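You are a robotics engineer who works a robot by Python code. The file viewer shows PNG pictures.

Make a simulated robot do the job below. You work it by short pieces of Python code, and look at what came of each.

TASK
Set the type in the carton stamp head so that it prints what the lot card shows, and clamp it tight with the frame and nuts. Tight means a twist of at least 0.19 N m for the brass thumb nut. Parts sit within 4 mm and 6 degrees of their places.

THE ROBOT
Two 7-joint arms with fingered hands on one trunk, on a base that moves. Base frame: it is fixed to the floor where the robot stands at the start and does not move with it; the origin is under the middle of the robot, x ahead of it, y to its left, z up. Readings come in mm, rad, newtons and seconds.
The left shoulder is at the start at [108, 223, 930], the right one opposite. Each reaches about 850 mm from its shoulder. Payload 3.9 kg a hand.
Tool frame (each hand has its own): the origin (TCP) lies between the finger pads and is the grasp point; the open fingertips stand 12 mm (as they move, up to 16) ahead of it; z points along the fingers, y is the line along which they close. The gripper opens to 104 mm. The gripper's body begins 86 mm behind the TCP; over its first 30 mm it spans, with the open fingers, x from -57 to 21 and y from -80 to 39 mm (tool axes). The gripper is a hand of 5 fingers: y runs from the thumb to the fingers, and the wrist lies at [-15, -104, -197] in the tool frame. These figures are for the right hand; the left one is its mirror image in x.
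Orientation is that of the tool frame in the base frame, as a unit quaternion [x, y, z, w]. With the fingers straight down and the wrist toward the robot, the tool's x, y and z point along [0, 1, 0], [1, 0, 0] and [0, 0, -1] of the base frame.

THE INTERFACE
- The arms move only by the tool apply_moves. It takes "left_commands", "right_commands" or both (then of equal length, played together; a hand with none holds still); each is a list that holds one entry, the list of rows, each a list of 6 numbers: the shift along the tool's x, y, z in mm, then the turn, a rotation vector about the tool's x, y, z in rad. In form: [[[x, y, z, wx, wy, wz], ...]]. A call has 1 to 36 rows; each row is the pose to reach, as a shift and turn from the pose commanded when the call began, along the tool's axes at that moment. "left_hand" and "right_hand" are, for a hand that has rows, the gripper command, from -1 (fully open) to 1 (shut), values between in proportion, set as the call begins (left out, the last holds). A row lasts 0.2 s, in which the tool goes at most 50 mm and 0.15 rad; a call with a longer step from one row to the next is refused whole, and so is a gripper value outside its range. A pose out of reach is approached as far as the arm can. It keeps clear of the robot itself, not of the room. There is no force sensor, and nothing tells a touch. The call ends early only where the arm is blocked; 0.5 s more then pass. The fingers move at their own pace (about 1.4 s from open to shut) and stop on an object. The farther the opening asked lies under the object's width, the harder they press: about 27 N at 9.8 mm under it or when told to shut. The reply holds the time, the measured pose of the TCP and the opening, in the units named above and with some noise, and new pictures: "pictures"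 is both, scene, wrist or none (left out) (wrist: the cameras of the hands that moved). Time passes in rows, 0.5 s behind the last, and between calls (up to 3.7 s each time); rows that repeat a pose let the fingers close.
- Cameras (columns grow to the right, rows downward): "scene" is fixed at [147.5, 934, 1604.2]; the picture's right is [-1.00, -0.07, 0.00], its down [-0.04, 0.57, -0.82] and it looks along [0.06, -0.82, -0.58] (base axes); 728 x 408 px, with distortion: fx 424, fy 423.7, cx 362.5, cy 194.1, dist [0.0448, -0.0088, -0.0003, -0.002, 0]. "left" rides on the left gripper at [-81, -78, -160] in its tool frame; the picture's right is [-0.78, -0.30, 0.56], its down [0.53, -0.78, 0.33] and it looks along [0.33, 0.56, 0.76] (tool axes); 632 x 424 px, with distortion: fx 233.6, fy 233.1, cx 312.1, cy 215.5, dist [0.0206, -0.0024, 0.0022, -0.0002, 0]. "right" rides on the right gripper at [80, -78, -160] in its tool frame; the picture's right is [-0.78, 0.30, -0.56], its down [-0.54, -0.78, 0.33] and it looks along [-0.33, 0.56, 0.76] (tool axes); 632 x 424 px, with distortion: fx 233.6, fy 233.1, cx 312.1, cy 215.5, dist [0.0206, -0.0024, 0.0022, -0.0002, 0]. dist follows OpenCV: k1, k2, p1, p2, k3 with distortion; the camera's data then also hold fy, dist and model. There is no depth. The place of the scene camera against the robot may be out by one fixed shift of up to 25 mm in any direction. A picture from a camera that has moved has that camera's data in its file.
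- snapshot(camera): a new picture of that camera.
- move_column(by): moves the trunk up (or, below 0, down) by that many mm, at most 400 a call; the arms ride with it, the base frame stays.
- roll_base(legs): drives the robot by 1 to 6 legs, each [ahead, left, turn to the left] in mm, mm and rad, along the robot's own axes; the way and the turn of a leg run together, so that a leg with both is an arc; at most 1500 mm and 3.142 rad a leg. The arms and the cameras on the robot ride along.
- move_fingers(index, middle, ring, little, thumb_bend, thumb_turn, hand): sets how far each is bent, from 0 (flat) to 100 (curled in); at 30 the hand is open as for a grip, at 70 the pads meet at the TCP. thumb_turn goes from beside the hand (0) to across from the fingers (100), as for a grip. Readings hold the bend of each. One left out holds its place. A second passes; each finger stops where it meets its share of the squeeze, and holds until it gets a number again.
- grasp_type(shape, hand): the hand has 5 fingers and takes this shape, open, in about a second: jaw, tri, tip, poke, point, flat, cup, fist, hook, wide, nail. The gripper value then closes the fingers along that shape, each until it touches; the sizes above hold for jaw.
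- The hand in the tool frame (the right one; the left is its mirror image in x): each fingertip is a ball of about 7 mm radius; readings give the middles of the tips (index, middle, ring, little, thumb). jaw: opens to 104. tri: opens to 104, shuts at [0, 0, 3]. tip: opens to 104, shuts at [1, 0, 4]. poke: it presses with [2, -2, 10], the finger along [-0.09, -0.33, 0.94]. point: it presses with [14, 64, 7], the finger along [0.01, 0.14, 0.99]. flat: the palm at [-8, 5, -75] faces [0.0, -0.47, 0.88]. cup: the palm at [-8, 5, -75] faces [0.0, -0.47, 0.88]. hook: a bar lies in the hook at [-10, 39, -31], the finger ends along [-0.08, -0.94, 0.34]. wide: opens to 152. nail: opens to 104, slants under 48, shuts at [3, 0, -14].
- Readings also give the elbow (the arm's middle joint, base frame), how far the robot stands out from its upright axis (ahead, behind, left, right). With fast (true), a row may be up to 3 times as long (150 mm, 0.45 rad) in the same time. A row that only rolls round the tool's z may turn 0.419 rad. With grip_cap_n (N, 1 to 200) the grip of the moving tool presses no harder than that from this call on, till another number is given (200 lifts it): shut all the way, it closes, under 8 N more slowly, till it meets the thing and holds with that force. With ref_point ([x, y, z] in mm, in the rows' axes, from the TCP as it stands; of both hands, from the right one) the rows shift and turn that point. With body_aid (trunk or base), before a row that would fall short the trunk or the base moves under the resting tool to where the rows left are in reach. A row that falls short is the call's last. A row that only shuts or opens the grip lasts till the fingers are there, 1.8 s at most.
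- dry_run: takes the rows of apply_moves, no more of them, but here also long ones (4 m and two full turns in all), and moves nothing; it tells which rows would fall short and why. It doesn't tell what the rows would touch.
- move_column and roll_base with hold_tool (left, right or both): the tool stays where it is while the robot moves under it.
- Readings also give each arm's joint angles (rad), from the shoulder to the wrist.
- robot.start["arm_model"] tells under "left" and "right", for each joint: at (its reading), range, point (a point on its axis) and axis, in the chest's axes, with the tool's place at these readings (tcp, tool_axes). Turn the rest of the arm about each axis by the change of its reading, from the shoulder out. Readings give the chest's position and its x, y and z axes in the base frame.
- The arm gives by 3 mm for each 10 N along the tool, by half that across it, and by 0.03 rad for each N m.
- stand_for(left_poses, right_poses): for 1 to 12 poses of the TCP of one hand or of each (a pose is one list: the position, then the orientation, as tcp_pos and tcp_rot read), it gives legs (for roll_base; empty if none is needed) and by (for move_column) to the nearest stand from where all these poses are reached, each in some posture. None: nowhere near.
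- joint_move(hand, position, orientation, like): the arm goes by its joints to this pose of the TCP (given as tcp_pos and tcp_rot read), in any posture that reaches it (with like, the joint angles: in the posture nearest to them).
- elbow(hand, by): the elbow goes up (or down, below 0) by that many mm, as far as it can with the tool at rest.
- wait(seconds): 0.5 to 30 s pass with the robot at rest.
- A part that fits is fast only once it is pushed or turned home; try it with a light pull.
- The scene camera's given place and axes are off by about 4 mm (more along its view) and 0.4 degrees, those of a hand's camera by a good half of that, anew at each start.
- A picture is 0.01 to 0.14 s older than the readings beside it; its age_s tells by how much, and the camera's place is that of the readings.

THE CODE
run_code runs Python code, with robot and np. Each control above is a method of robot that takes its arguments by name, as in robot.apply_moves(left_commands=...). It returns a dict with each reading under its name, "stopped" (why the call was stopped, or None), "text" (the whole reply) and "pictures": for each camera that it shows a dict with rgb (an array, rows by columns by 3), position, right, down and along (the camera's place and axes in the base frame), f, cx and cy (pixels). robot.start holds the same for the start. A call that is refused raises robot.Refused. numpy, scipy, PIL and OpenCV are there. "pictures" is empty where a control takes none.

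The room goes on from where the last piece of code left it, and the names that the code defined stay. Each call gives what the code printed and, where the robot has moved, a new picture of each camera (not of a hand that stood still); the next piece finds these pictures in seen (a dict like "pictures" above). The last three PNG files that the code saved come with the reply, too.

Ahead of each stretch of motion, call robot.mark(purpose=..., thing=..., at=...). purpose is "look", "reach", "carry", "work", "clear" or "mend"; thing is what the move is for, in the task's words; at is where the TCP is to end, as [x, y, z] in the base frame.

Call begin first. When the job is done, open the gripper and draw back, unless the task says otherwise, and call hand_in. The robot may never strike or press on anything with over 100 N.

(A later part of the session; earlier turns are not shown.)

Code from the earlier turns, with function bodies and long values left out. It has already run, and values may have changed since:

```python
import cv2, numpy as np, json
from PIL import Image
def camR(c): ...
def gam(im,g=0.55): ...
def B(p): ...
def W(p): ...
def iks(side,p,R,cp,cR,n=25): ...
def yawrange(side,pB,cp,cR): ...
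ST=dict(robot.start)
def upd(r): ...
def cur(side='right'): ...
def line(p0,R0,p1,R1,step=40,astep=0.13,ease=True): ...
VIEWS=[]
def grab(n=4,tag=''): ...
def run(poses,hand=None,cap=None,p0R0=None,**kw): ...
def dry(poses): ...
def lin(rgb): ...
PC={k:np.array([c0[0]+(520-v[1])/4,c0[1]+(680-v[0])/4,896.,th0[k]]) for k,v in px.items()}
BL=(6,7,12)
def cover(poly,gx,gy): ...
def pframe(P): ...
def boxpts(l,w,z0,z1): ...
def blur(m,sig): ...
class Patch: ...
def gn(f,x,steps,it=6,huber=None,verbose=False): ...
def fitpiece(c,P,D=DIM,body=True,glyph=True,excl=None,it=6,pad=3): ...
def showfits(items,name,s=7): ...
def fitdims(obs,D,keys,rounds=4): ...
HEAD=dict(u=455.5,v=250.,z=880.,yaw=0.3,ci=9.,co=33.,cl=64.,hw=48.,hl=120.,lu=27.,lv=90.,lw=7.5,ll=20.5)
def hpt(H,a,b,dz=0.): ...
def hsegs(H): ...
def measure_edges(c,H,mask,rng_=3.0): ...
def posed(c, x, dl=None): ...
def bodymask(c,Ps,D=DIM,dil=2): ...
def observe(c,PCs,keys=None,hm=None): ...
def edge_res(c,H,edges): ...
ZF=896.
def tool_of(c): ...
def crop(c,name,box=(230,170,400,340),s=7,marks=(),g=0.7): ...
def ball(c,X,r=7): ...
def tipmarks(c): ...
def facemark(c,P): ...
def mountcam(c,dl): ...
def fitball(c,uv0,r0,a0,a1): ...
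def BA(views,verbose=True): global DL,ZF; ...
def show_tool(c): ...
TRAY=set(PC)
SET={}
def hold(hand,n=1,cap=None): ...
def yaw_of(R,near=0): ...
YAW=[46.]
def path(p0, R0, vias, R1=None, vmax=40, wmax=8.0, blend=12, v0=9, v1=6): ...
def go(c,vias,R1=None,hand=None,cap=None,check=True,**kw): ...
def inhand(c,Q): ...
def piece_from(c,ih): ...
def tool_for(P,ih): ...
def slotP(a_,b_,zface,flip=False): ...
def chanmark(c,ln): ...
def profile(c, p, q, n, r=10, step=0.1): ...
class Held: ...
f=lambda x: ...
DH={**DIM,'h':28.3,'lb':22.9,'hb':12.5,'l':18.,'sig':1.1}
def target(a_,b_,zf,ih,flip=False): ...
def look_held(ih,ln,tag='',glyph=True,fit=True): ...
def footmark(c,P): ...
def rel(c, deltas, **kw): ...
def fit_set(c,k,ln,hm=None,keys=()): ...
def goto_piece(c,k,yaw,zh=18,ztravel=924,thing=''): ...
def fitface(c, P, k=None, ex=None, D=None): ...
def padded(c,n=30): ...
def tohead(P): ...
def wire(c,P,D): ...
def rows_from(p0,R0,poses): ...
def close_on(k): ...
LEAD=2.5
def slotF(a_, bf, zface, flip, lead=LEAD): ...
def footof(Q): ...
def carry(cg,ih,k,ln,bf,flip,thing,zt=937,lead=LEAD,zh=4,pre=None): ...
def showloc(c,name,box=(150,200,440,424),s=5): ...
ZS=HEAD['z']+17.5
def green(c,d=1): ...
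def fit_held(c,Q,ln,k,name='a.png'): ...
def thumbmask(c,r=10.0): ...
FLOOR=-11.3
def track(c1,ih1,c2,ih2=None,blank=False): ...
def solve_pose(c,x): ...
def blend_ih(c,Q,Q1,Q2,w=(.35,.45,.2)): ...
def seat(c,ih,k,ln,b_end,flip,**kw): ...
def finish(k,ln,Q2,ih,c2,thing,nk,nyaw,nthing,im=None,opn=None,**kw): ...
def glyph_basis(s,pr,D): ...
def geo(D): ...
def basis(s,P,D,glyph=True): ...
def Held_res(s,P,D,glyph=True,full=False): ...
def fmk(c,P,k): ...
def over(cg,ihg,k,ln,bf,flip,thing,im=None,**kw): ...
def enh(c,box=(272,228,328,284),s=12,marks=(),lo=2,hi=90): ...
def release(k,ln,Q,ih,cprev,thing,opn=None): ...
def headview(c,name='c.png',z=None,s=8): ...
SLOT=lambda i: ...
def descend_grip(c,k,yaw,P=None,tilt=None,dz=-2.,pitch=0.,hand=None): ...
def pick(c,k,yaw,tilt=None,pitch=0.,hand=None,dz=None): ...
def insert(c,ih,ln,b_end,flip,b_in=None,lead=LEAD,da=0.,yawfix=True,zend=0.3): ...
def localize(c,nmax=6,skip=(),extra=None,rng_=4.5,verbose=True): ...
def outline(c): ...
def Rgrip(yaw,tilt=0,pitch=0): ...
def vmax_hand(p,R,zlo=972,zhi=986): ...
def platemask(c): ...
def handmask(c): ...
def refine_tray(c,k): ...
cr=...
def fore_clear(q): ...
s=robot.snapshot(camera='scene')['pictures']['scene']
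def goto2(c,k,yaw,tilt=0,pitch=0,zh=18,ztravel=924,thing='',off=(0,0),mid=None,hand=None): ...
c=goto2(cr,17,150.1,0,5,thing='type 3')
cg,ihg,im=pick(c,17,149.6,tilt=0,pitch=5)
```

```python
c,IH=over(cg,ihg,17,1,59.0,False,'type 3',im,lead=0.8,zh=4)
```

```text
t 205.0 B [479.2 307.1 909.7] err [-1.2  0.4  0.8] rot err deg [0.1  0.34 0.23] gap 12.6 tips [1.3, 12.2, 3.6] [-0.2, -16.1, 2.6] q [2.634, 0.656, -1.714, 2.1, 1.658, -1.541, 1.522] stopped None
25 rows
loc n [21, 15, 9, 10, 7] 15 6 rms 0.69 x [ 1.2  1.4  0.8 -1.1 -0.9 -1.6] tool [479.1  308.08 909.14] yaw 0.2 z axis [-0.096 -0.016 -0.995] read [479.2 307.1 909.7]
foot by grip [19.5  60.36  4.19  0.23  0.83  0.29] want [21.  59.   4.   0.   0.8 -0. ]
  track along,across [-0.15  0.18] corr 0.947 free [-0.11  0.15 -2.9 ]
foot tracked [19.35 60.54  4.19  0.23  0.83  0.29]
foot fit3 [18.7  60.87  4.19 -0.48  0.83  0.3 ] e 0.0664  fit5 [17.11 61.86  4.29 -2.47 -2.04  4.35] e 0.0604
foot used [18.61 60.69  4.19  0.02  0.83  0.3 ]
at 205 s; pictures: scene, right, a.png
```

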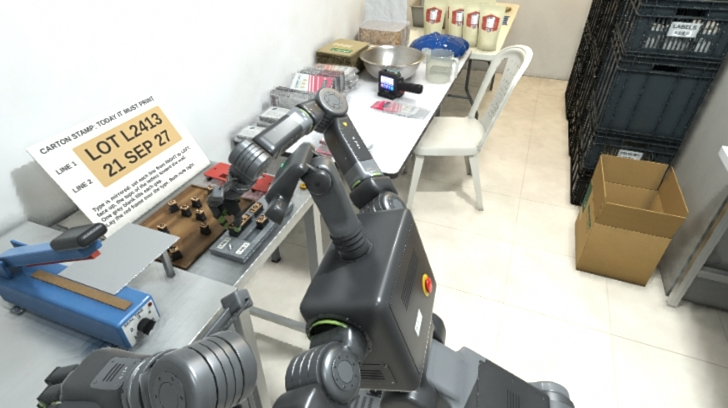

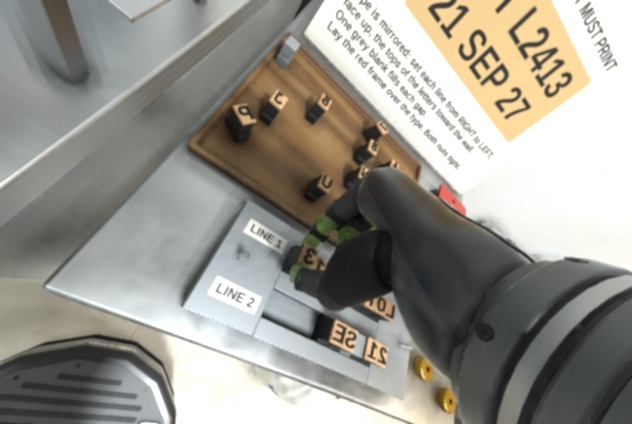

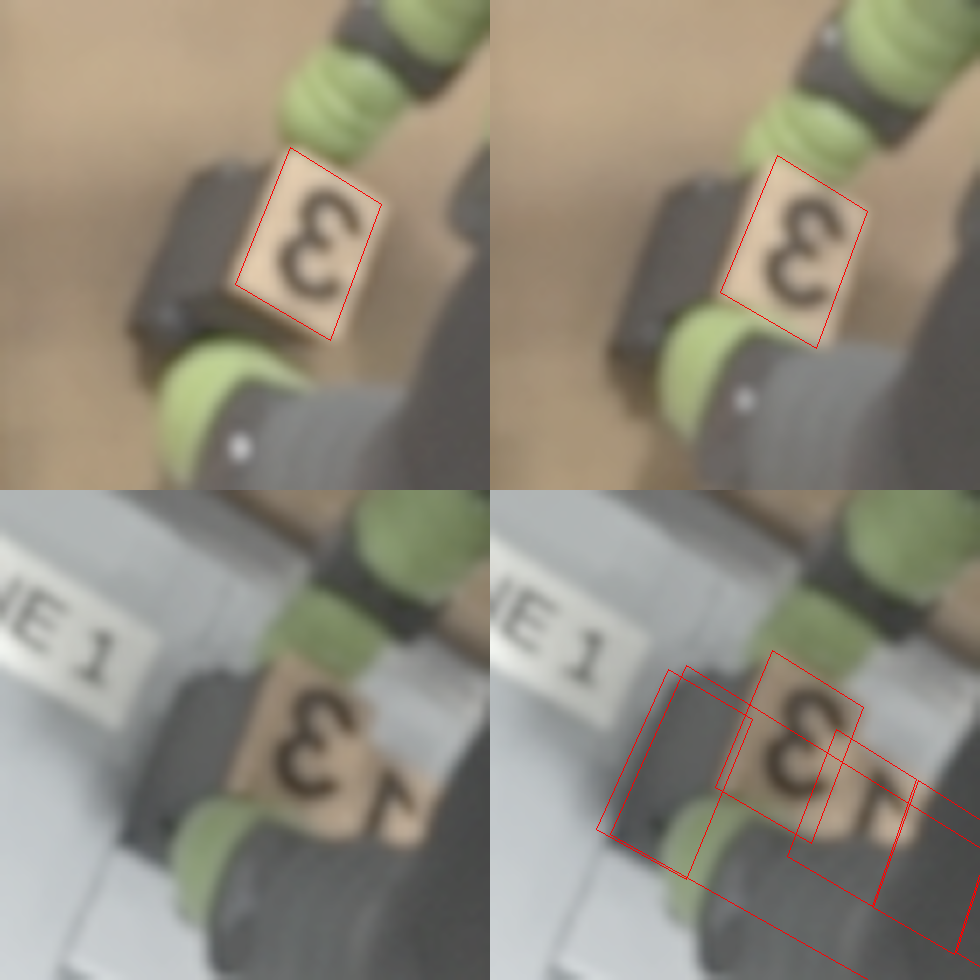

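```python
Pt=slotF(21,55.8,HEAD['z']+DH['h']+2.2,False,0.8); tp_,tR_=tool_for(Pt,IH)
run([((c['tp']+tp_)/2,tR_),(tp_,tR_)],p0R0=(c['tp'],c['tR']))
c1,Q=look_held(IH,1,'over gap'); print('foot by grip',footof(Q).round(2))
ih1,x=track(c,IH,c1)
Q1,Q2=fit_held(c1,Q,1,17,None)
mk=[fmk(c1,Q,17),wire(c1,Q,DH)[2],chanmark(c1,1)]+[fmk(c1,P,j) for j,P in SET.items()]
Image.fromarray(np.hstack([enh(c1,box=(270,225,330,285),s=12,marks=m,hi=85) for m in ([],mk)])).save('a.png')
```

```text
t 205.7 B [480.5 302.9 908.6] err [-0.9 -0.3  1.4] rot err deg [ 0.24 -0.04 -0.08] gap 12.6 tips [1.3, 12.2, 3.6] [-0.2, -16.1, 2.6] q [2.63, 0.674, -1.717, 2.108, 1.644, -1.538, 1.517] stopped None
loc n [21, 15, 9, 10, 7] 17 8 rms 0.61 x [ 0.7  0.6 -0.2 -1.  -0.7 -2.5] tool [481.59 303.69 907.81] yaw 0.18 z axis [-0.089 -0.014 -0.996] read [480.5 302.9 908.6]
foot by grip [21.25 56.34  2.86 -0.02  0.72 -0.08]
  track along,across [0.01 0.01] corr 0.994 free [-0.01  0.01  0.6 ]
foot fit3 [21.   55.85  2.86  4.23  0.71 -0.13] e 0.0547  fit5 [18.93 56.12  3.01  0.15  0.71  5.97] e 0.0472
at 206 s; pictures: scene, right, a.png
```

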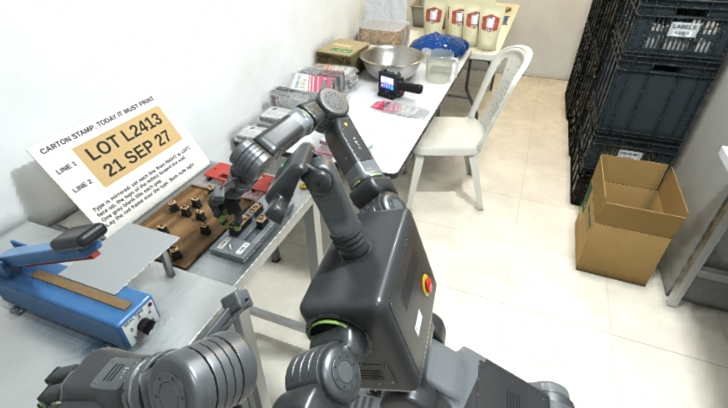

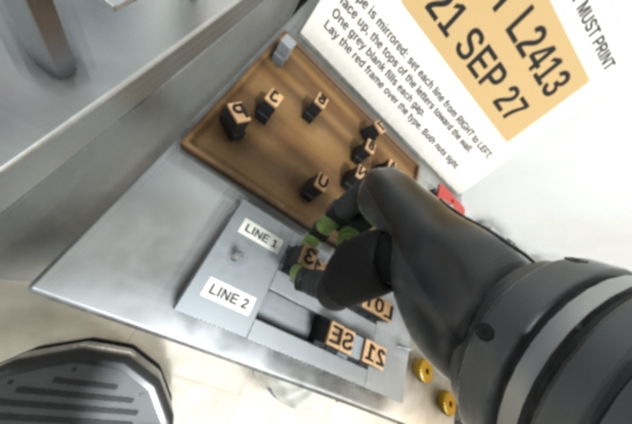

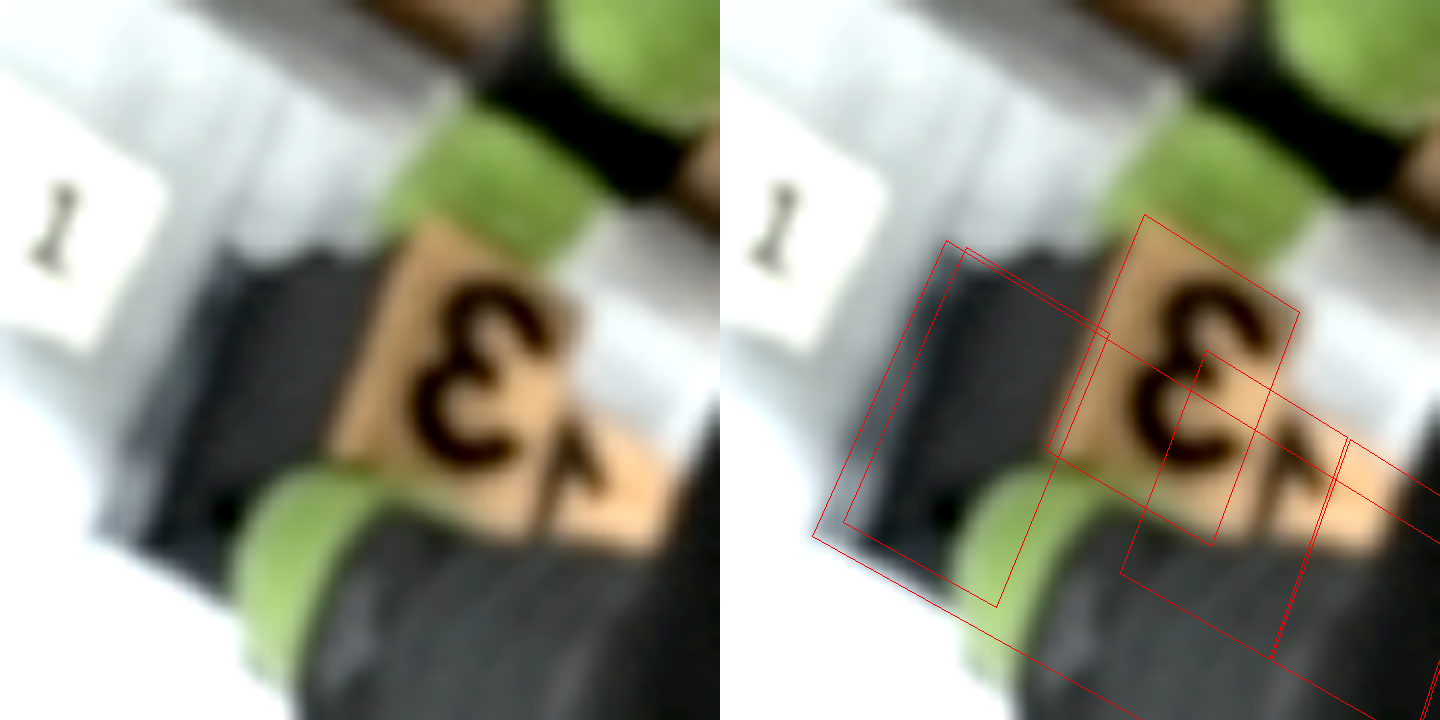

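```python
print(Q.round(2),Q2.round(2))
Qn=Q.copy(); Qn[0]+=0.4; Qn[1]-=0.2; Qn[5]=Q[5]+(Q2[5]-Q[5])*4.8/6.05
print(footof(Qn).round(2))
IH=inhand(c1,Qn)
Pt=slotF(21,55.8,HEAD['z']+DH['h']+2.0,False,0.8); tp_,tR_=tool_for(Pt,IH)
print(B(tp_),B(tR_[:,2]))
run(line(c1['tp'],c1['tR'],tp_,tR_,astep=0.06),p0R0=(c1['tp'],c1['tR']))
c1b,Q=look_held(IH,1,'over gap'); print('foot by grip',footof(Q).round(2))
ih1,x=track(c1,IH,c1b); c1=c1b
Q1,Q2=fit_held(c1,Q,1,17,None)
mk=[fmk(c1,Q,17),wire(c1,Q,DH)[2],chanmark(c1,1)]+[fmk(c1,P,j) for j,P in SET.items()]
Image.fromarray(np.hstack([enh(c1,box=(270,225,330,285),s=12,marks=m,hi=85) for m in ([],mk)])).save('a.png')
```

```text
[480.74 304.12 909.24   0.3   -0.72  -0.08] [481.47 303.89 909.24   0.46  -0.67   5.99]
[19.24 56.14  2.96 -0.02  0.74  4.73]
[481.094 303.39  906.996] [-0.007 -0.015 -1.   ]
t 206.5 B [480.3 301.7 906.5] err [-0.8 -1.7 -0.5] rot err deg [ 0.16 -0.   -0.05] gap 12.6 tips [1.3, 12.2, 3.6] [-0.2, -16.1, 2.6] q [2.646, 0.679, -1.721, 2.176, 1.571, -1.534, 1.581] stopped None
loc n [21, 15, 9, 10, 7] 16 7 rms 0.68 x [-0.1  0.6  0.4 -1.5  0.4 -0.3] tool [480.13 303.09 906.53] yaw 0.2 z axis [-0.007 -0.017 -1.   ] read [480.3 301.7 906.5]
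foot by grip [20.03 55.47  1.54 -0.03  0.87 -0.  ]
  track along,across [-0.01 -0.14] corr 0.968 free [-0.02 -0.14  0.19]
foot fit3 [19.61 55.42  1.54  1.94  0.86 -0.03] e 0.0434  fit5 [19.26 55.57  1.56  0.8   0.65  2.19] e 0.0411
at 206 s; pictures: scene, right, a.png
```

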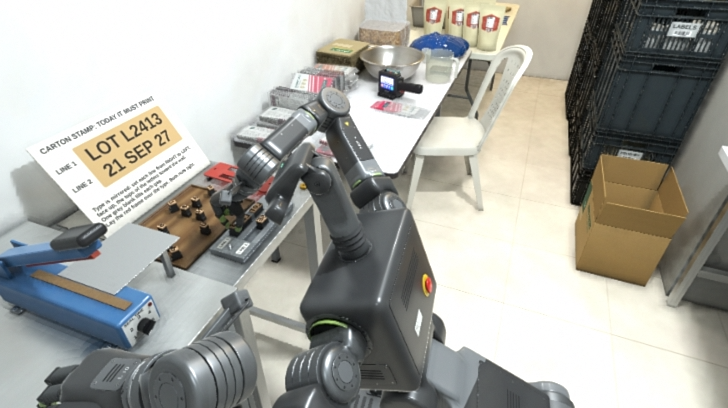

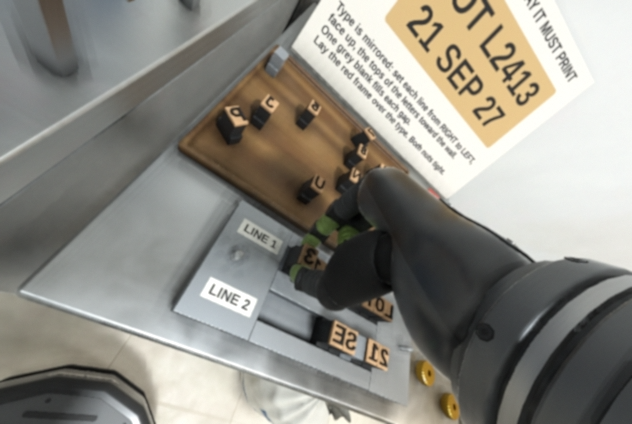

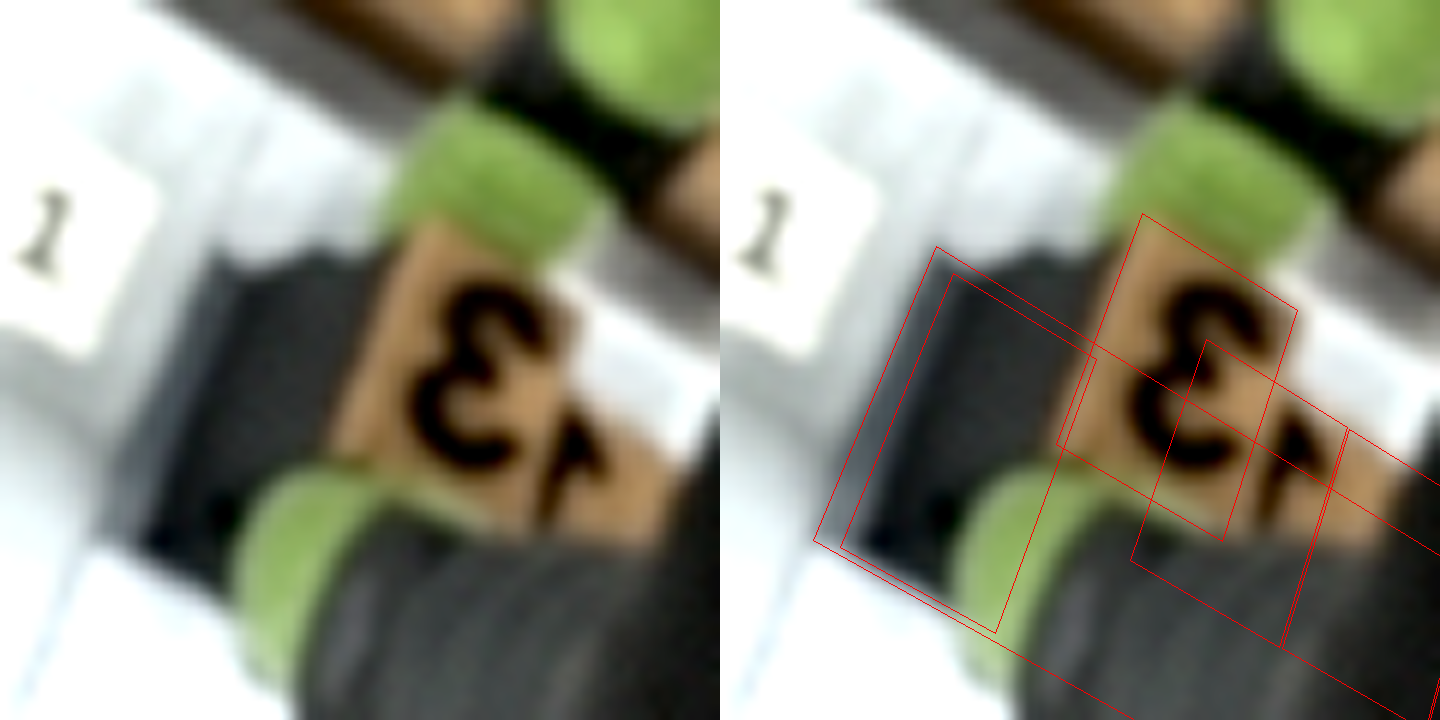

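```python
IH=blend_ih(c1,Q,Q1,Q2,w=(.4,.4,.2))
def insert2(c,ih,ln,b_in,b_end,flip,lead=0.5,da=0.,zend=0.3):
    Q=piece_from(c,ih); F=footof(Q); a_=(21 if ln==1 else -21)+da
    T=lambda bf,dz: tool_for(slotF(a_,bf,HEAD['z']+DH['h']+dz,flip,lead),ih)
    ps=[T(b_in,max(1.5,F[2]-1.5)),T(b_in,0.3),T(b_in,-2.5),T(b_in,-7),T(b_end,FLOOR+zend)]
    run(ps,p0R0=(c['tp'],c['tR'])); YAW[0]=yaw_of(ps[-1][1],YAW[0])
    c2,Q2=look_held(ih,ln,'seat'); print('foot by grip',footof(Q2).round(2),'want',a_,b_end)
    ihs,x=track(c,ih,c2)
    mk=wire(c2,Q2,DH)[:1]+[chanmark(c2,ln)]+[facemark(c2,P) for P in SET.values()]
    im=np.hstack([crop(c2,None,box=(265,220,335,290),s=7,g=.55,marks=m) for m in ([],mk)]); Image.fromarray(im).save('a.png')
    return c2,Q2,im
c2,Q2,im=insert2(c1,IH,1,55.9,55.6,False)
```

```text
foot used [19.71 55.45  1.54  0.56  0.87 -0.01]
t 207.8 B [481.7 301.4 894.3] err [ 0.3 -1.6  0.3] rot err deg [-0.04 -0.08 -0.03] gap 11.2 tips [1.3, 12.2, 3.6] [-0.2, -16.1, 2.6] q [2.621, 0.679, -1.735, 2.196, 1.539, -1.525, 1.611] stopped None
loc n [21, 15, 9, 10, 7] 14 6 rms 0.73 x [-0.4  1.8  0.1 -0.5 -0.7 -1.8] tool [481.57 302.73 893.92] yaw -0.37 z axis [-0.007 -0.016 -1.   ] read [481.7 301.4 894.3]
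foot by grip [ 21.16  55.1  -11.08  -0.     0.86  -0.02] want 21.0 55.6
  track along,across [-0.32 -0.08] corr 0.993 free [-0.33 -0.08  0.62]
at 208 s; pictures: scene, right, a.png
```

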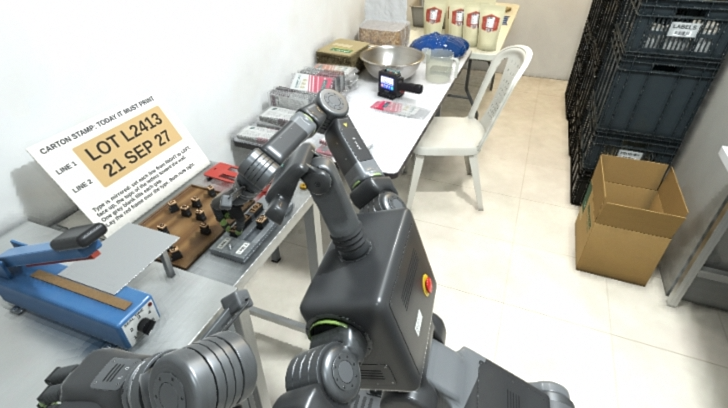

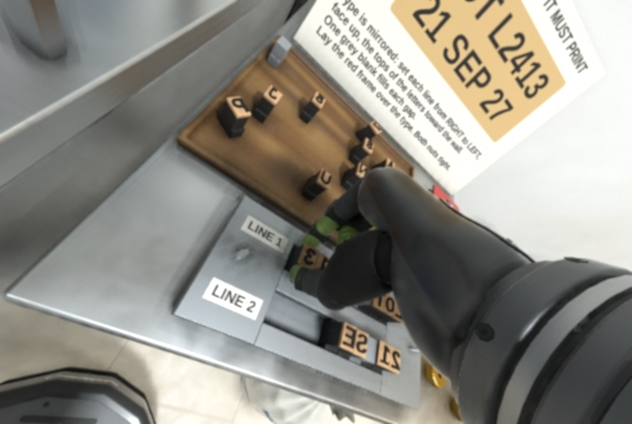

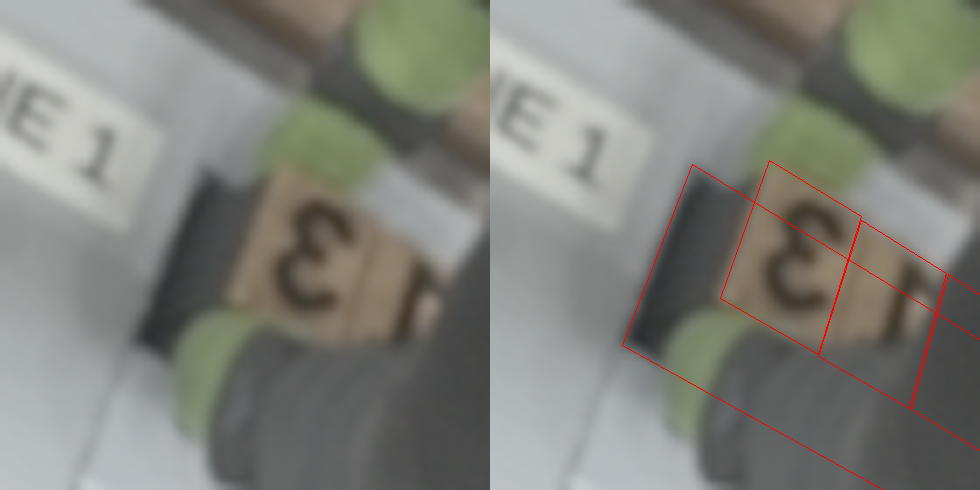

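```python
cr=finish(17,1,Q2,IH,c2,'type 3',None,0,'',im)
print(np.array(ST['right_fingertips']))
for v in VIEWS[-60:]:
    if v['tag']=='seat' and 'tR' in v: print(v['tag'],B(v['tp']).round(1),B(v['tR'][:,2]).round(3))
P=PC[19]
for t,p_ in ((0,0),(8,-7),(12,-7),(12,-4),(12,0),(16,-3),(16,0),(20,0),(6,-10),(0,-12)):
    Rg=Rgrip(59.4,t,p_); g=W([P[0],P[1],ZF-1.5-3.4])-Rg@np.array([0,0.7,3.4])
    print(t,p_,[vmax_hand(g+W([0,0,dz]),Rg) for dz in (0,10,20,30,45)], 'low tips',[round((g+Rg@np.array(x))[2]-7-ZF,1) for x in ST['right_fingertips'][1:4]])
```

```text
t 209.4 B [482.  301.3 894.2] err [ 0.3 -0.1 -0.1] rot err deg [0.   0.   0.16] gap 25.7 tips [-0.1, 20.8, 4.5] [0.4, -20.9, 2.9] q [2.621, 0.679, -1.735, 2.196, 1.538, -1.525, 1.611] stopped None
loc n [21, 15, 9, 10, 7] 13 6 rms 0.67 x [-0.4  1.8  0.1 -0.5 -0.9 -2. ] tool [481.75 302.56 893.82] yaw -0.36 z axis [-0.006 -0.016 -1.   ] read [482.  301.3 894.2]
  track along,across [ 0.56 -1.09] corr 0.985 free [ 0.56 -1.09  0.28]
settled: by letter [21.56 55.01]  by face [21.44 55.36] 3.6
[[ -0.1  20.8   4.5]
 [ -8.6  -3.8 -50.9]
 [-25.   -6.4 -57.2]
 [-36.   -7.9 -63. ]
 [  0.4 -20.9   2.9]]
seat [438.9 218.9 893. ] [ 0.005 -0.048 -0.999]
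seat [481.1 218.4 894.6] [ 0.001 -0.049 -0.999]
seat [438.2 231.7 894.7] [-0.008 -0.043 -0.999]
seat [479.9 233.1 893. ] [ 0.09  -0.049 -0.995]
seat [437.4 246.3 895.2] [-0.003 -0.046 -0.999]
seat [482.2 245.6 892.9] [-0.068 -0.049 -0.997]
seat [479.9 260.  894.9] [ 0.01  -0.047 -0.999]
seat [481.3 275.3 894.2] [ 0.006 -0.039 -0.999]
seat [481.1 286.9 894.9] [ 0.004 -0.04  -0.999]
seat [481.6 302.7 893.9] [-0.007 -0.016 -1.   ]
0 0 [np.float64(453.6), np.float64(455.3), np.float64(455.4), np.float64(455.6), np.float64(455.9)] low tips [np.float64(42.4), np.float64(48.7), np.float64(54.5)]
8 -7 [np.float64(440.8), np.float64(442.6), np.float64(444.6), np.float64(446.6), np.float64(449.5)] low tips [np.float64(39.7), np.float64(43.3), np.float64(47.3)]
12 -7 [np.float64(437.8), np.float64(440.0), np.float64(442.4), np.float64(444.8), np.float64(448.2)] low tips [np.float64(38.5), np.float64(40.9), np.float64(44.1)]
12 -4 [np.float64(441.3), np.float64(443.1), np.float64(445.0), np.float64(446.9), np.float64(449.8)] low tips [np.float64(39.0), np.float64(41.5), np.float64(44.8)]
12 0 [np.float64(445.5), np.float64(447.4), np.float64(448.6), np.float64(449.9), np.float64(451.8)] low tips [np.float64(39.4), np.float64(42.2), np.float64(45.6)]
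16 -3 [np.float64(439.4), np.float64(441.5), np.float64(443.7), np.float64(445.8), np.float64(449.0)] low tips [np.float64(37.6), np.float64(39.0), np.float64(41.5)]
16 0 [np.float64(442.5), np.float64(444.7), np.float64(446.4), np.float64(448.0), np.float64(450.5)] low tips [np.float64(37.9), np.float64(39.5), np.float64(42.0)]
20 0 [np.float64(439.1), np.float64(442.0), np.float64(444.0), np.float64(446.1), np.float64(449.2)] low tips [np.float64(36.2), np.float64(36.5), np.float64(38.2)]
6 -10 [np.float64(438.7), np.float64(440.8), np.float64(443.1), np.float64(445.3), np.float64(448.5)] low tips [np.float64(39.6), np.float64(43.6), np.float64(47.9)]
0 -12 [np.float64(440.5), np.float64(442.5), np.float64(444.5), np.float64(446.5), np.float64(449.4)] low tips [np.float64(40.3), np.float64(45.9), np.float64(51.3)]
at 209 s; pictures: scene, right, a.png
```

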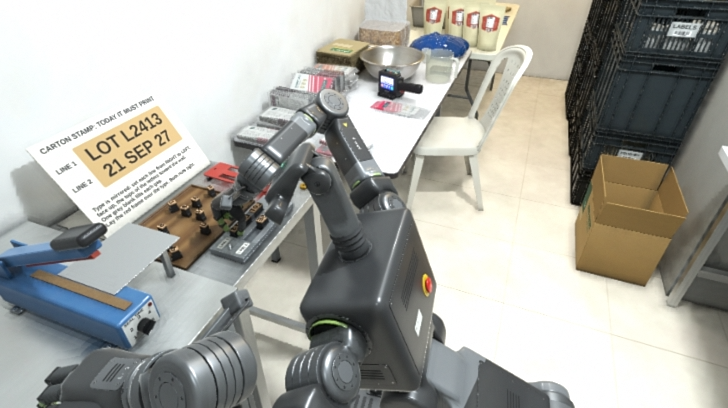

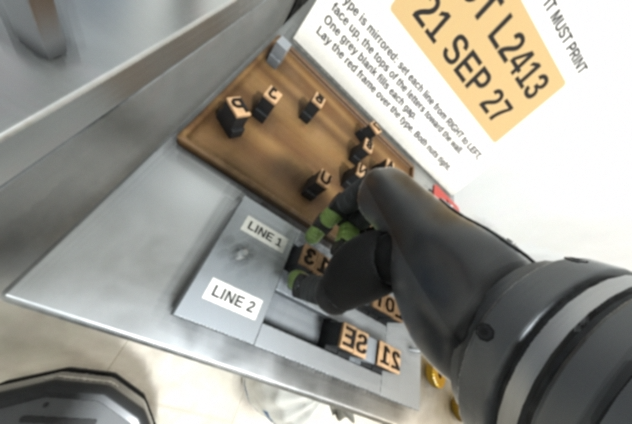

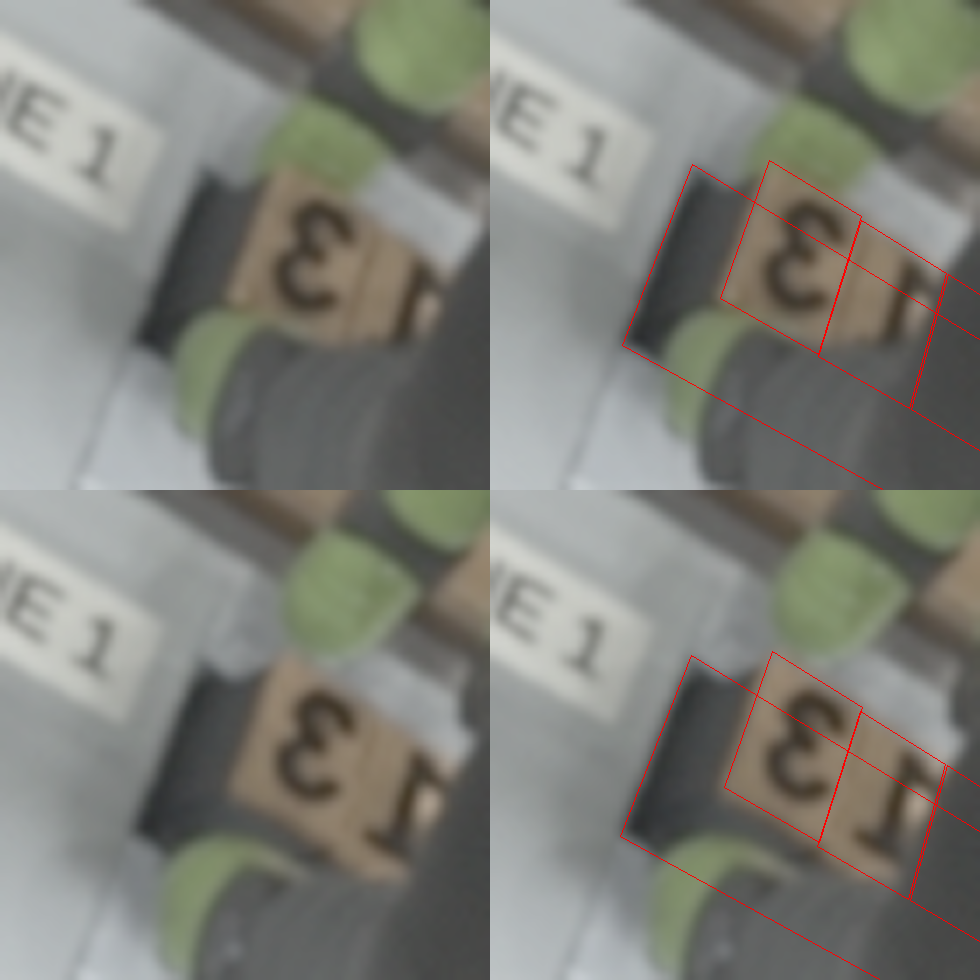

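```python
SET[17]=slotP(21,SLOT(8),ZS,False)
P=PC[19]; Rg=Rgrip(59.4,14,-4); g=W([P[0],P[1],ZF-1.5-3.4])-Rg@np.array([0,0.7,3.4]); e=B(g)+[0,-7,0]; s0=B(cr['tp'])
ps=path(cr['tp'],cr['tR'],[(s0[0],s0[1],922,0),(e[0],e[1]-4,922,59.4),(e[0],e[1],ZF+17,59.4)],Rg,blend=[(10,25),(25,6)])
print([(B(p).round().tolist(),float(vmax_hand(p,R))) for p,R in ps])
vm=max(vmax_hand(p,R) for p,R in ps); assert vm<441
robot.mark(purpose='reach',thing='type P',at=list(map(float,g)))
go(cr,[(s0[0],s0[1],922,0),(e[0],e[1]-4,922,59.4),(e[0],e[1],ZF+17,59.4)],R1=Rg,blend=[(10,25),(25,6)])
c=localize(grab(4,'hover 19'),skip=(19,))
Q=refine_tray(c,19); print(vmax_hand(c['tp'],c['tR']))
crop(c,'b.png',box=(180,110,420,330),s=5,marks=tipmarks(c)+[facemark(c,PC[19])]); None
```

```text
[([482.0, 303.0, 906.0], 326.2), ([485.0, 306.0, 921.0], 328.6), ([492.0, 314.0, 922.0], 338.8), ([502.0, 325.0, 922.0], 351.8), ([514.0, 338.0, 922.0], 367.1), ([525.0, 351.0, 922.0], 382.4), ([536.0, 363.0, 922.0], 396.4), ([546.0, 373.0, 922.0], 408.2), ([554.0, 382.0, 922.0], 418.0), ([561.0, 390.0, 922.0], 425.9), ([566.0, 396.0, 922.0], 432.0), ([570.0, 401.0, 917.0], 436.5), ([570.0, 404.0, 909.0], 436.6)]
t 212.7 B [569.7 401.  910. ] err [-0.1 -2.8  0.7] rot err deg [ 0.14 -0.1  -0.03] gap 25.7 tips [-0.1, 20.8, 4.5] [0.4, -20.9, 2.9] q [2.21, 0.616, -1.48, 1.595, 1.946, -1.073, 0.18] stopped None
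13 rows
loc n [21] 3 1 rms 0.38 x [ 0.  -1.  -0.2 -0.9  0.1  0.9] tool [569.51 402.4  910.21] yaw 58.49 z axis [-0.169  0.185 -0.968] read [569.7 401.  910. ]
piece 19 [569.44 412.31 892.3   59.47] was [569.59 411.94 892.3   59.44] e 0.052
435.4
at 213 s; pictures: scene, right, b.png
```

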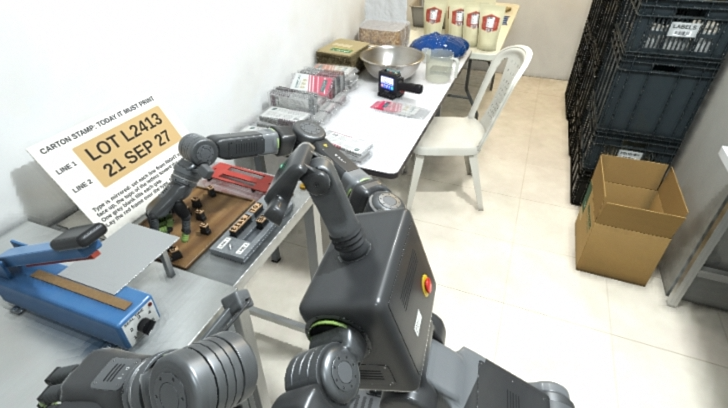

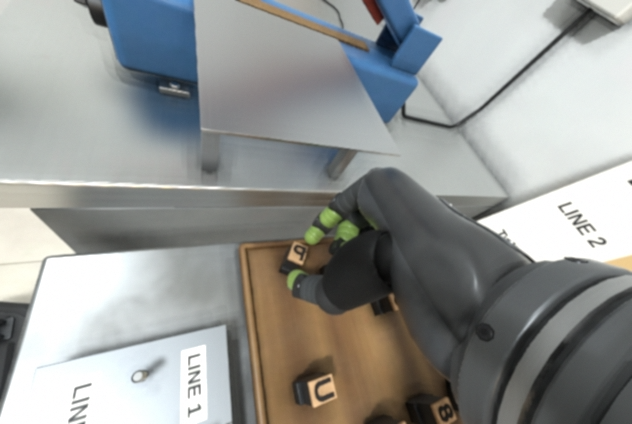

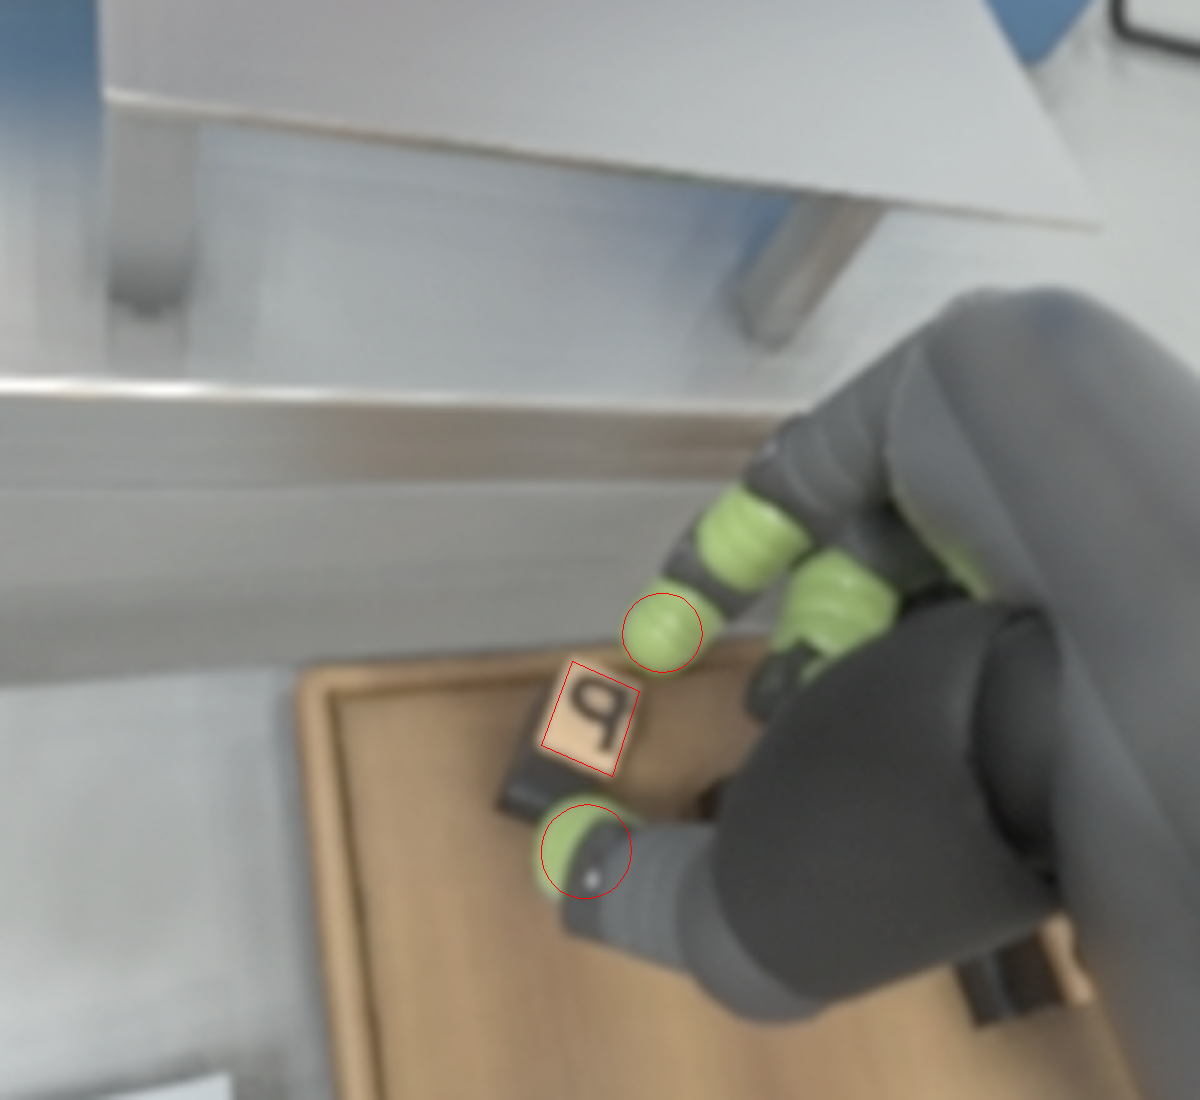

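```python
cg,ihg,im=pick(c,19,59.5,tilt=14,pitch=-4)
Image.fromarray(im).save('a.png'); print(vmax_hand(cg['tp'],cg['tR']))
```

```text
piece 19 [569.44 412.31 892.3   59.47] was [569.59 411.94 892.3   59.44] e 0.052
t 213.6 B [571.2 412.3 890.3] err [ 1.5  1.4 -0.3] rot err deg [ 0.14  0.02 -0.22] gap 25.7 tips [-0.1, 20.8, 4.5] [0.4, -20.9, 2.9] q [2.178, 0.602, -1.492, 1.607, 1.911, -1.037, 0.195] stopped None
loc n [] 1 1 rms 0.19 x [ 0.2  0.5  0.   0.4 -0.1 -0. ] tool [570.89 412.06 889.98] yaw 58.42 z axis [-0.17   0.185 -0.968] read [571.2 412.3 890.3]
off target (tool axes) [-0.55  1.54  0.66]
piece 19 [568.5  412.47 892.3   59.93] was [569.59 411.94 892.3   59.44] e 0.057
t 215.0 B [571.2 412.2 890.1] err [-0.1 -0.1 -0.2] rot err deg [-0.01 -0.11 -0.01] gap 15.3 tips [1.3, 13.6, 3.8] [-0.3, -14.9, 2.6] q [2.178, 0.602, -1.492, 1.607, 1.911, -1.037, 0.195] stopped None
loc n [] 1 1 rms 0.19 x [ 0.2  0.5  0.   0.4 -0.1 -0. ] tool [570.78 411.86 889.81] yaw 58.45 z axis [-0.17   0.185 -0.968] read [571.2 412.2 890.1]
  track along,across [1.62 0.03] corr 0.975 free [1.61 0.02 1.25]
in hand [ 2.33  1.23 -1.91]
440.5
at 215 s; pictures: scene, right, a.png
```

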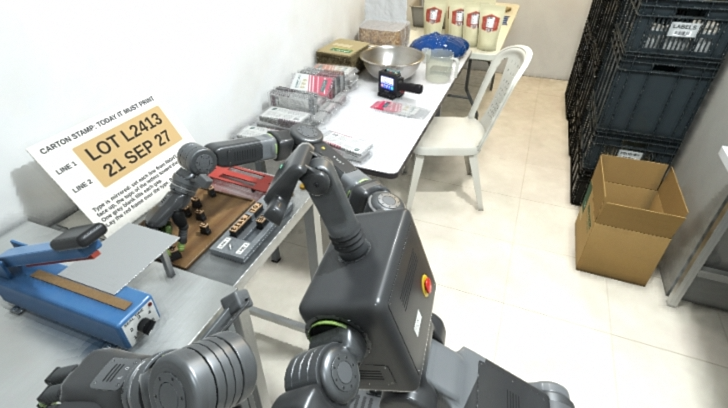

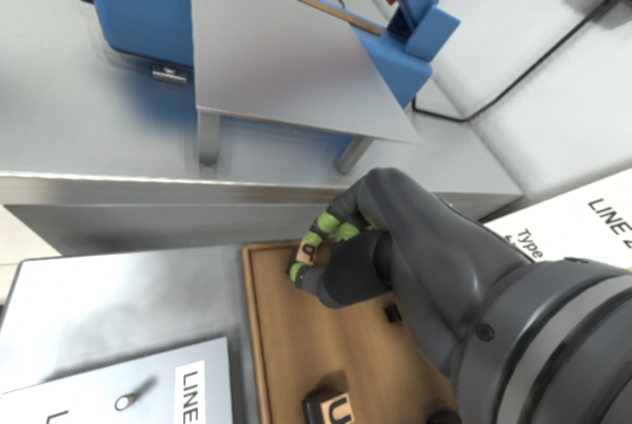

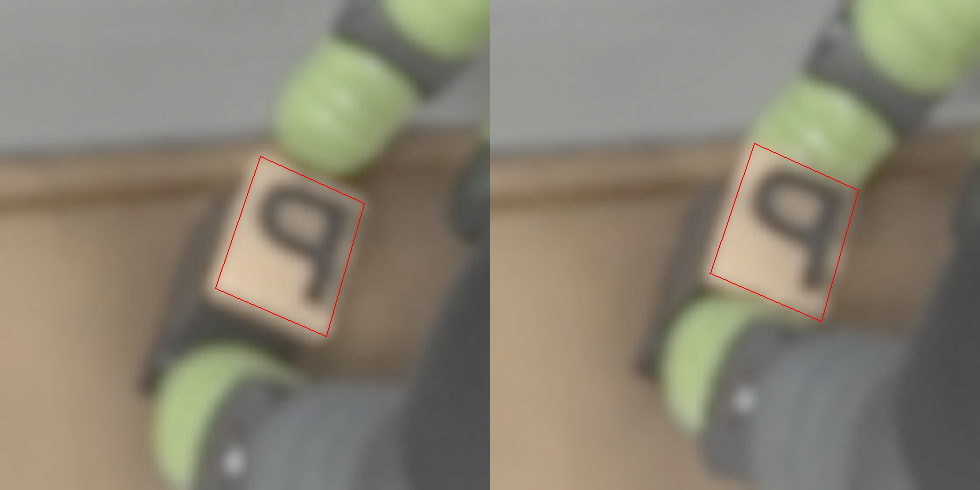

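```python
def carry2(cg,ih,k,ln,bf,flip,thing,zt=937,lead=LEAD,zh=4,first=None,chk=None):
    a_=21 if ln==1 else -21
    Pt=slotF(a_,bf,HEAD['z']+DH['h']+zh,flip,lead); tp_,tR_=tool_for(Pt,ih); e=B(tp_); ye=yaw_of(tR_,180 if flip else 0)
    s0=B(cg['tp']); y0=yaw_of(cg['tR'],YAW[0])
    first=first or [(0,0,zt)]
    vias=[(s0[0]+d[0],s0[1]+d[1],d[2],y0) for d in first]+[(e[0],e[1],zt,ye),(e[0],e[1],e[2],ye)]
    bl=[(4,8)]*(len(first)-1)+[(10,25),(25,9)]
    if chk: chk(path(cg['tp'],cg['tR'],vias,tR_,blend=bl))
    robot.mark(purpose='carry',thing=thing,at=list(map(float,tp_)))
    go(cg,vias,R1=tR_,blend=bl); TRAY.discard(k)
    c,Q=look_held(ih,ln,f'over {k}'); print('foot by grip',footof(Q).round(2),'want',footof(Pt).round(2)); return c,Q
def chk(ps):
    print([(B(p).round().tolist(),float(vmax_hand(p,R))) for p,R in ps[:6]]); assert max(vmax_hand(p,R) for p,R in ps)<443
def assess(cg,ihg,c,k,ln):
    ih,x=track(cg,ihg,c,blank=k in BL)
    if k in BL: ih=ihg
    Q=piece_from(c,ih); print('foot tracked',footof(Q).round(2))
    Q1,Q2=fit_held(c,Q,ln,k,None)
    mk=[fmk(c,Q,k),wire(c,Q,DH)[2],chanmark(c,ln)]; mk2=[fmk(c,Q2,k),wire(c,Q2,DH)[2],chanmark(c,ln)]
    Image.fromarray(np.hstack([enh(c,box=(275,225,330,285),s=10,marks=m,hi=90) for m in ([],mk,mk2)])).save('a.png'); return ih,Q,Q1,Q2
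c,Q=carry2(cg,ihg,19,2,SLOT(5)+4,False,'type P',first=[(0,-1.5,901),(-4,-16,937)],chk=chk)
IH,Q,Q1,Q2=assess(cg,ihg,c,19,2)
```

```text
[([571.0, 410.0, 902.0], 441.1), ([569.0, 403.0, 919.0], 438.1), ([561.0, 391.0, 936.0], 428.7), ([547.0, 376.0, 937.0], 412.5), ([530.0, 359.0, 937.0], 393.1), ([513.0, 341.0, 937.0], 372.8)]
t 218.3 B [437.2 262.7 909.1] err [-0.4 -1.1  1.1] rot err deg [0.44 0.35 0.02] gap 14.8 tips [1.3, 13.6, 3.8] [-0.3, -14.9, 2.6] q [2.625, 0.991, -1.553, 2.447, 1.559, -1.499, 1.679] stopped None
14 rows
loc n [21, 16, 15, 9, 4] 14 7 rms 0.57 x [-0.1 -0.8  0.5 -1.3  0.7 -2.9] tool [436.39 263.3  908.44] yaw -0.51 z axis [ 0.064  0.203 -0.977] read [437.2 262.7 909.1]
foot by grip [-22.48  16.92   4.49   0.08   2.18   0.42] want [-21.    17.25   4.03   0.     2.5   -0.01]
  track along,across [0.07 0.34] corr 0.937 free [ 0.07  0.34 -0.1 ]
foot tracked [-22.41  17.25   4.48   0.08   2.18   0.42]
foot fit3 [-22.16  17.64   4.48   0.37   2.18   0.41] e 0.0194  fit5 [-22.22  17.95   4.47   0.24   1.53   0.45] e 0.0193
at 218 s; pictures: scene, right, a.png
```

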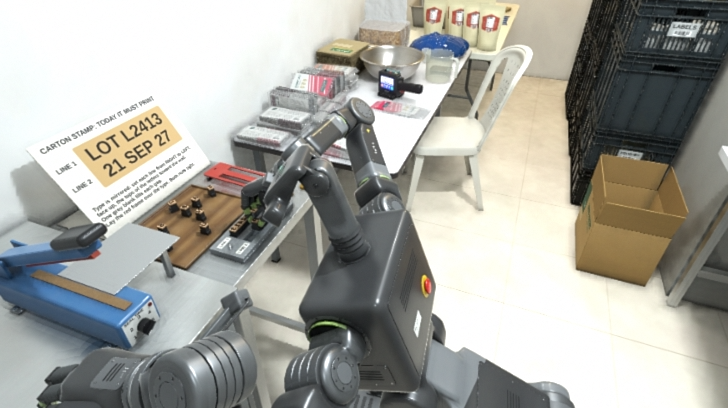

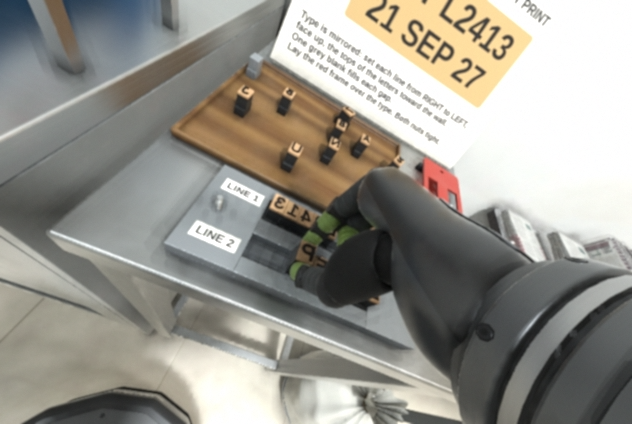

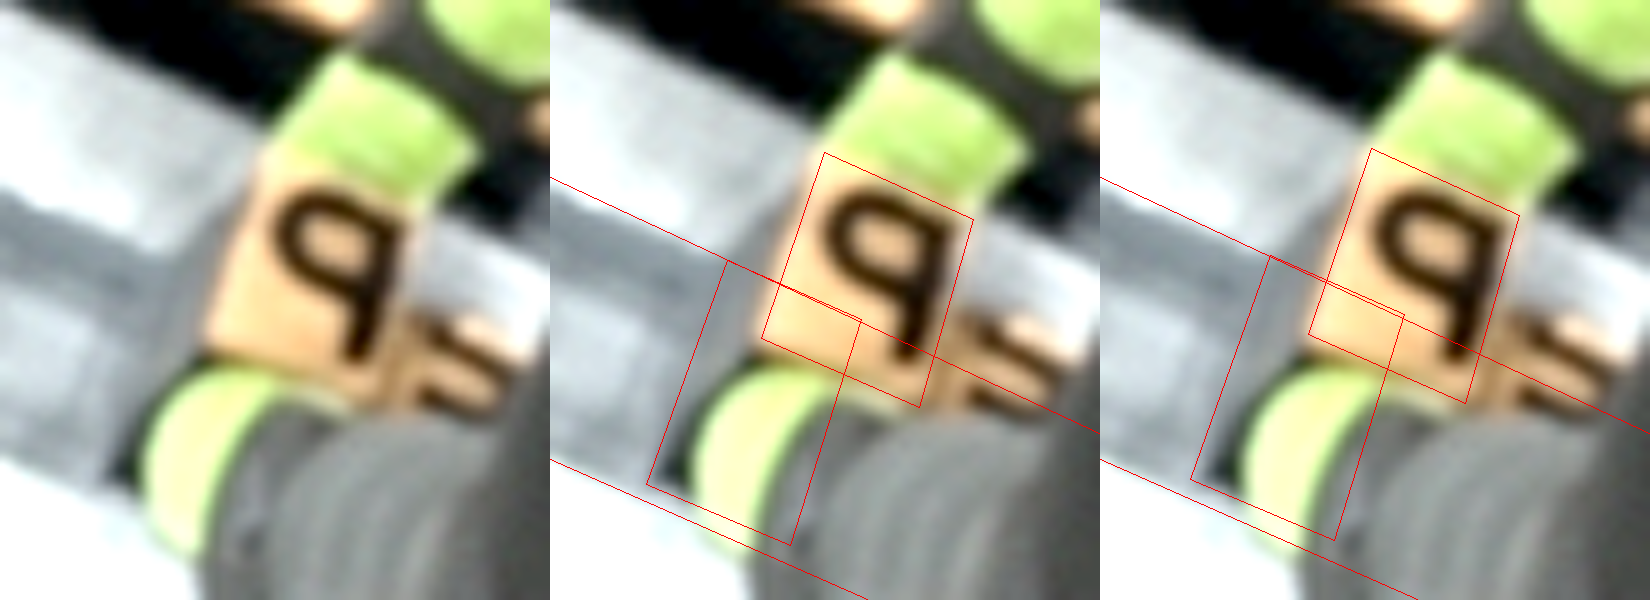

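```python
IH=blend_ih(c,Q,Q1,Q2)
c2,Q2,ok,im=seat(c,IH,19,2,SLOT(5)-1.3,False); print(ok)
```

```text
foot used [-22.26  17.43   4.48   0.17   2.18   0.42]
t 220.0 B [438.6 260.1 901.3] err [1.1 2.1 8.3] rot err deg [ 0.32 -0.99  0.13] gap 15.2 tips [0.7, 11.4, 2.6] [0.6, -14.1, 2.7] q [2.602, 1.016, -1.562, 2.482, 1.51, -1.492, 1.686] stopped None
loc n [21, 16, 15, 10, 9] 13 6 rms 0.72 x [-1.1  0.9  1.1  0.5  0.  -1.4] tool [436.98 259.17 900.24] yaw -0.51 z axis [ 0.087  0.201 -0.976] read [438.6 260.1 901.3]
foot by grip [-21.07  13.22  -3.68   0.13   2.31  -0.92] want -21.0 11.95
  track along,across [-1.56 -2.3 ] corr 0.847 free [-1.51 -2.22 -7.71]
False
at 220 s; pictures: scene, right, a.png
```

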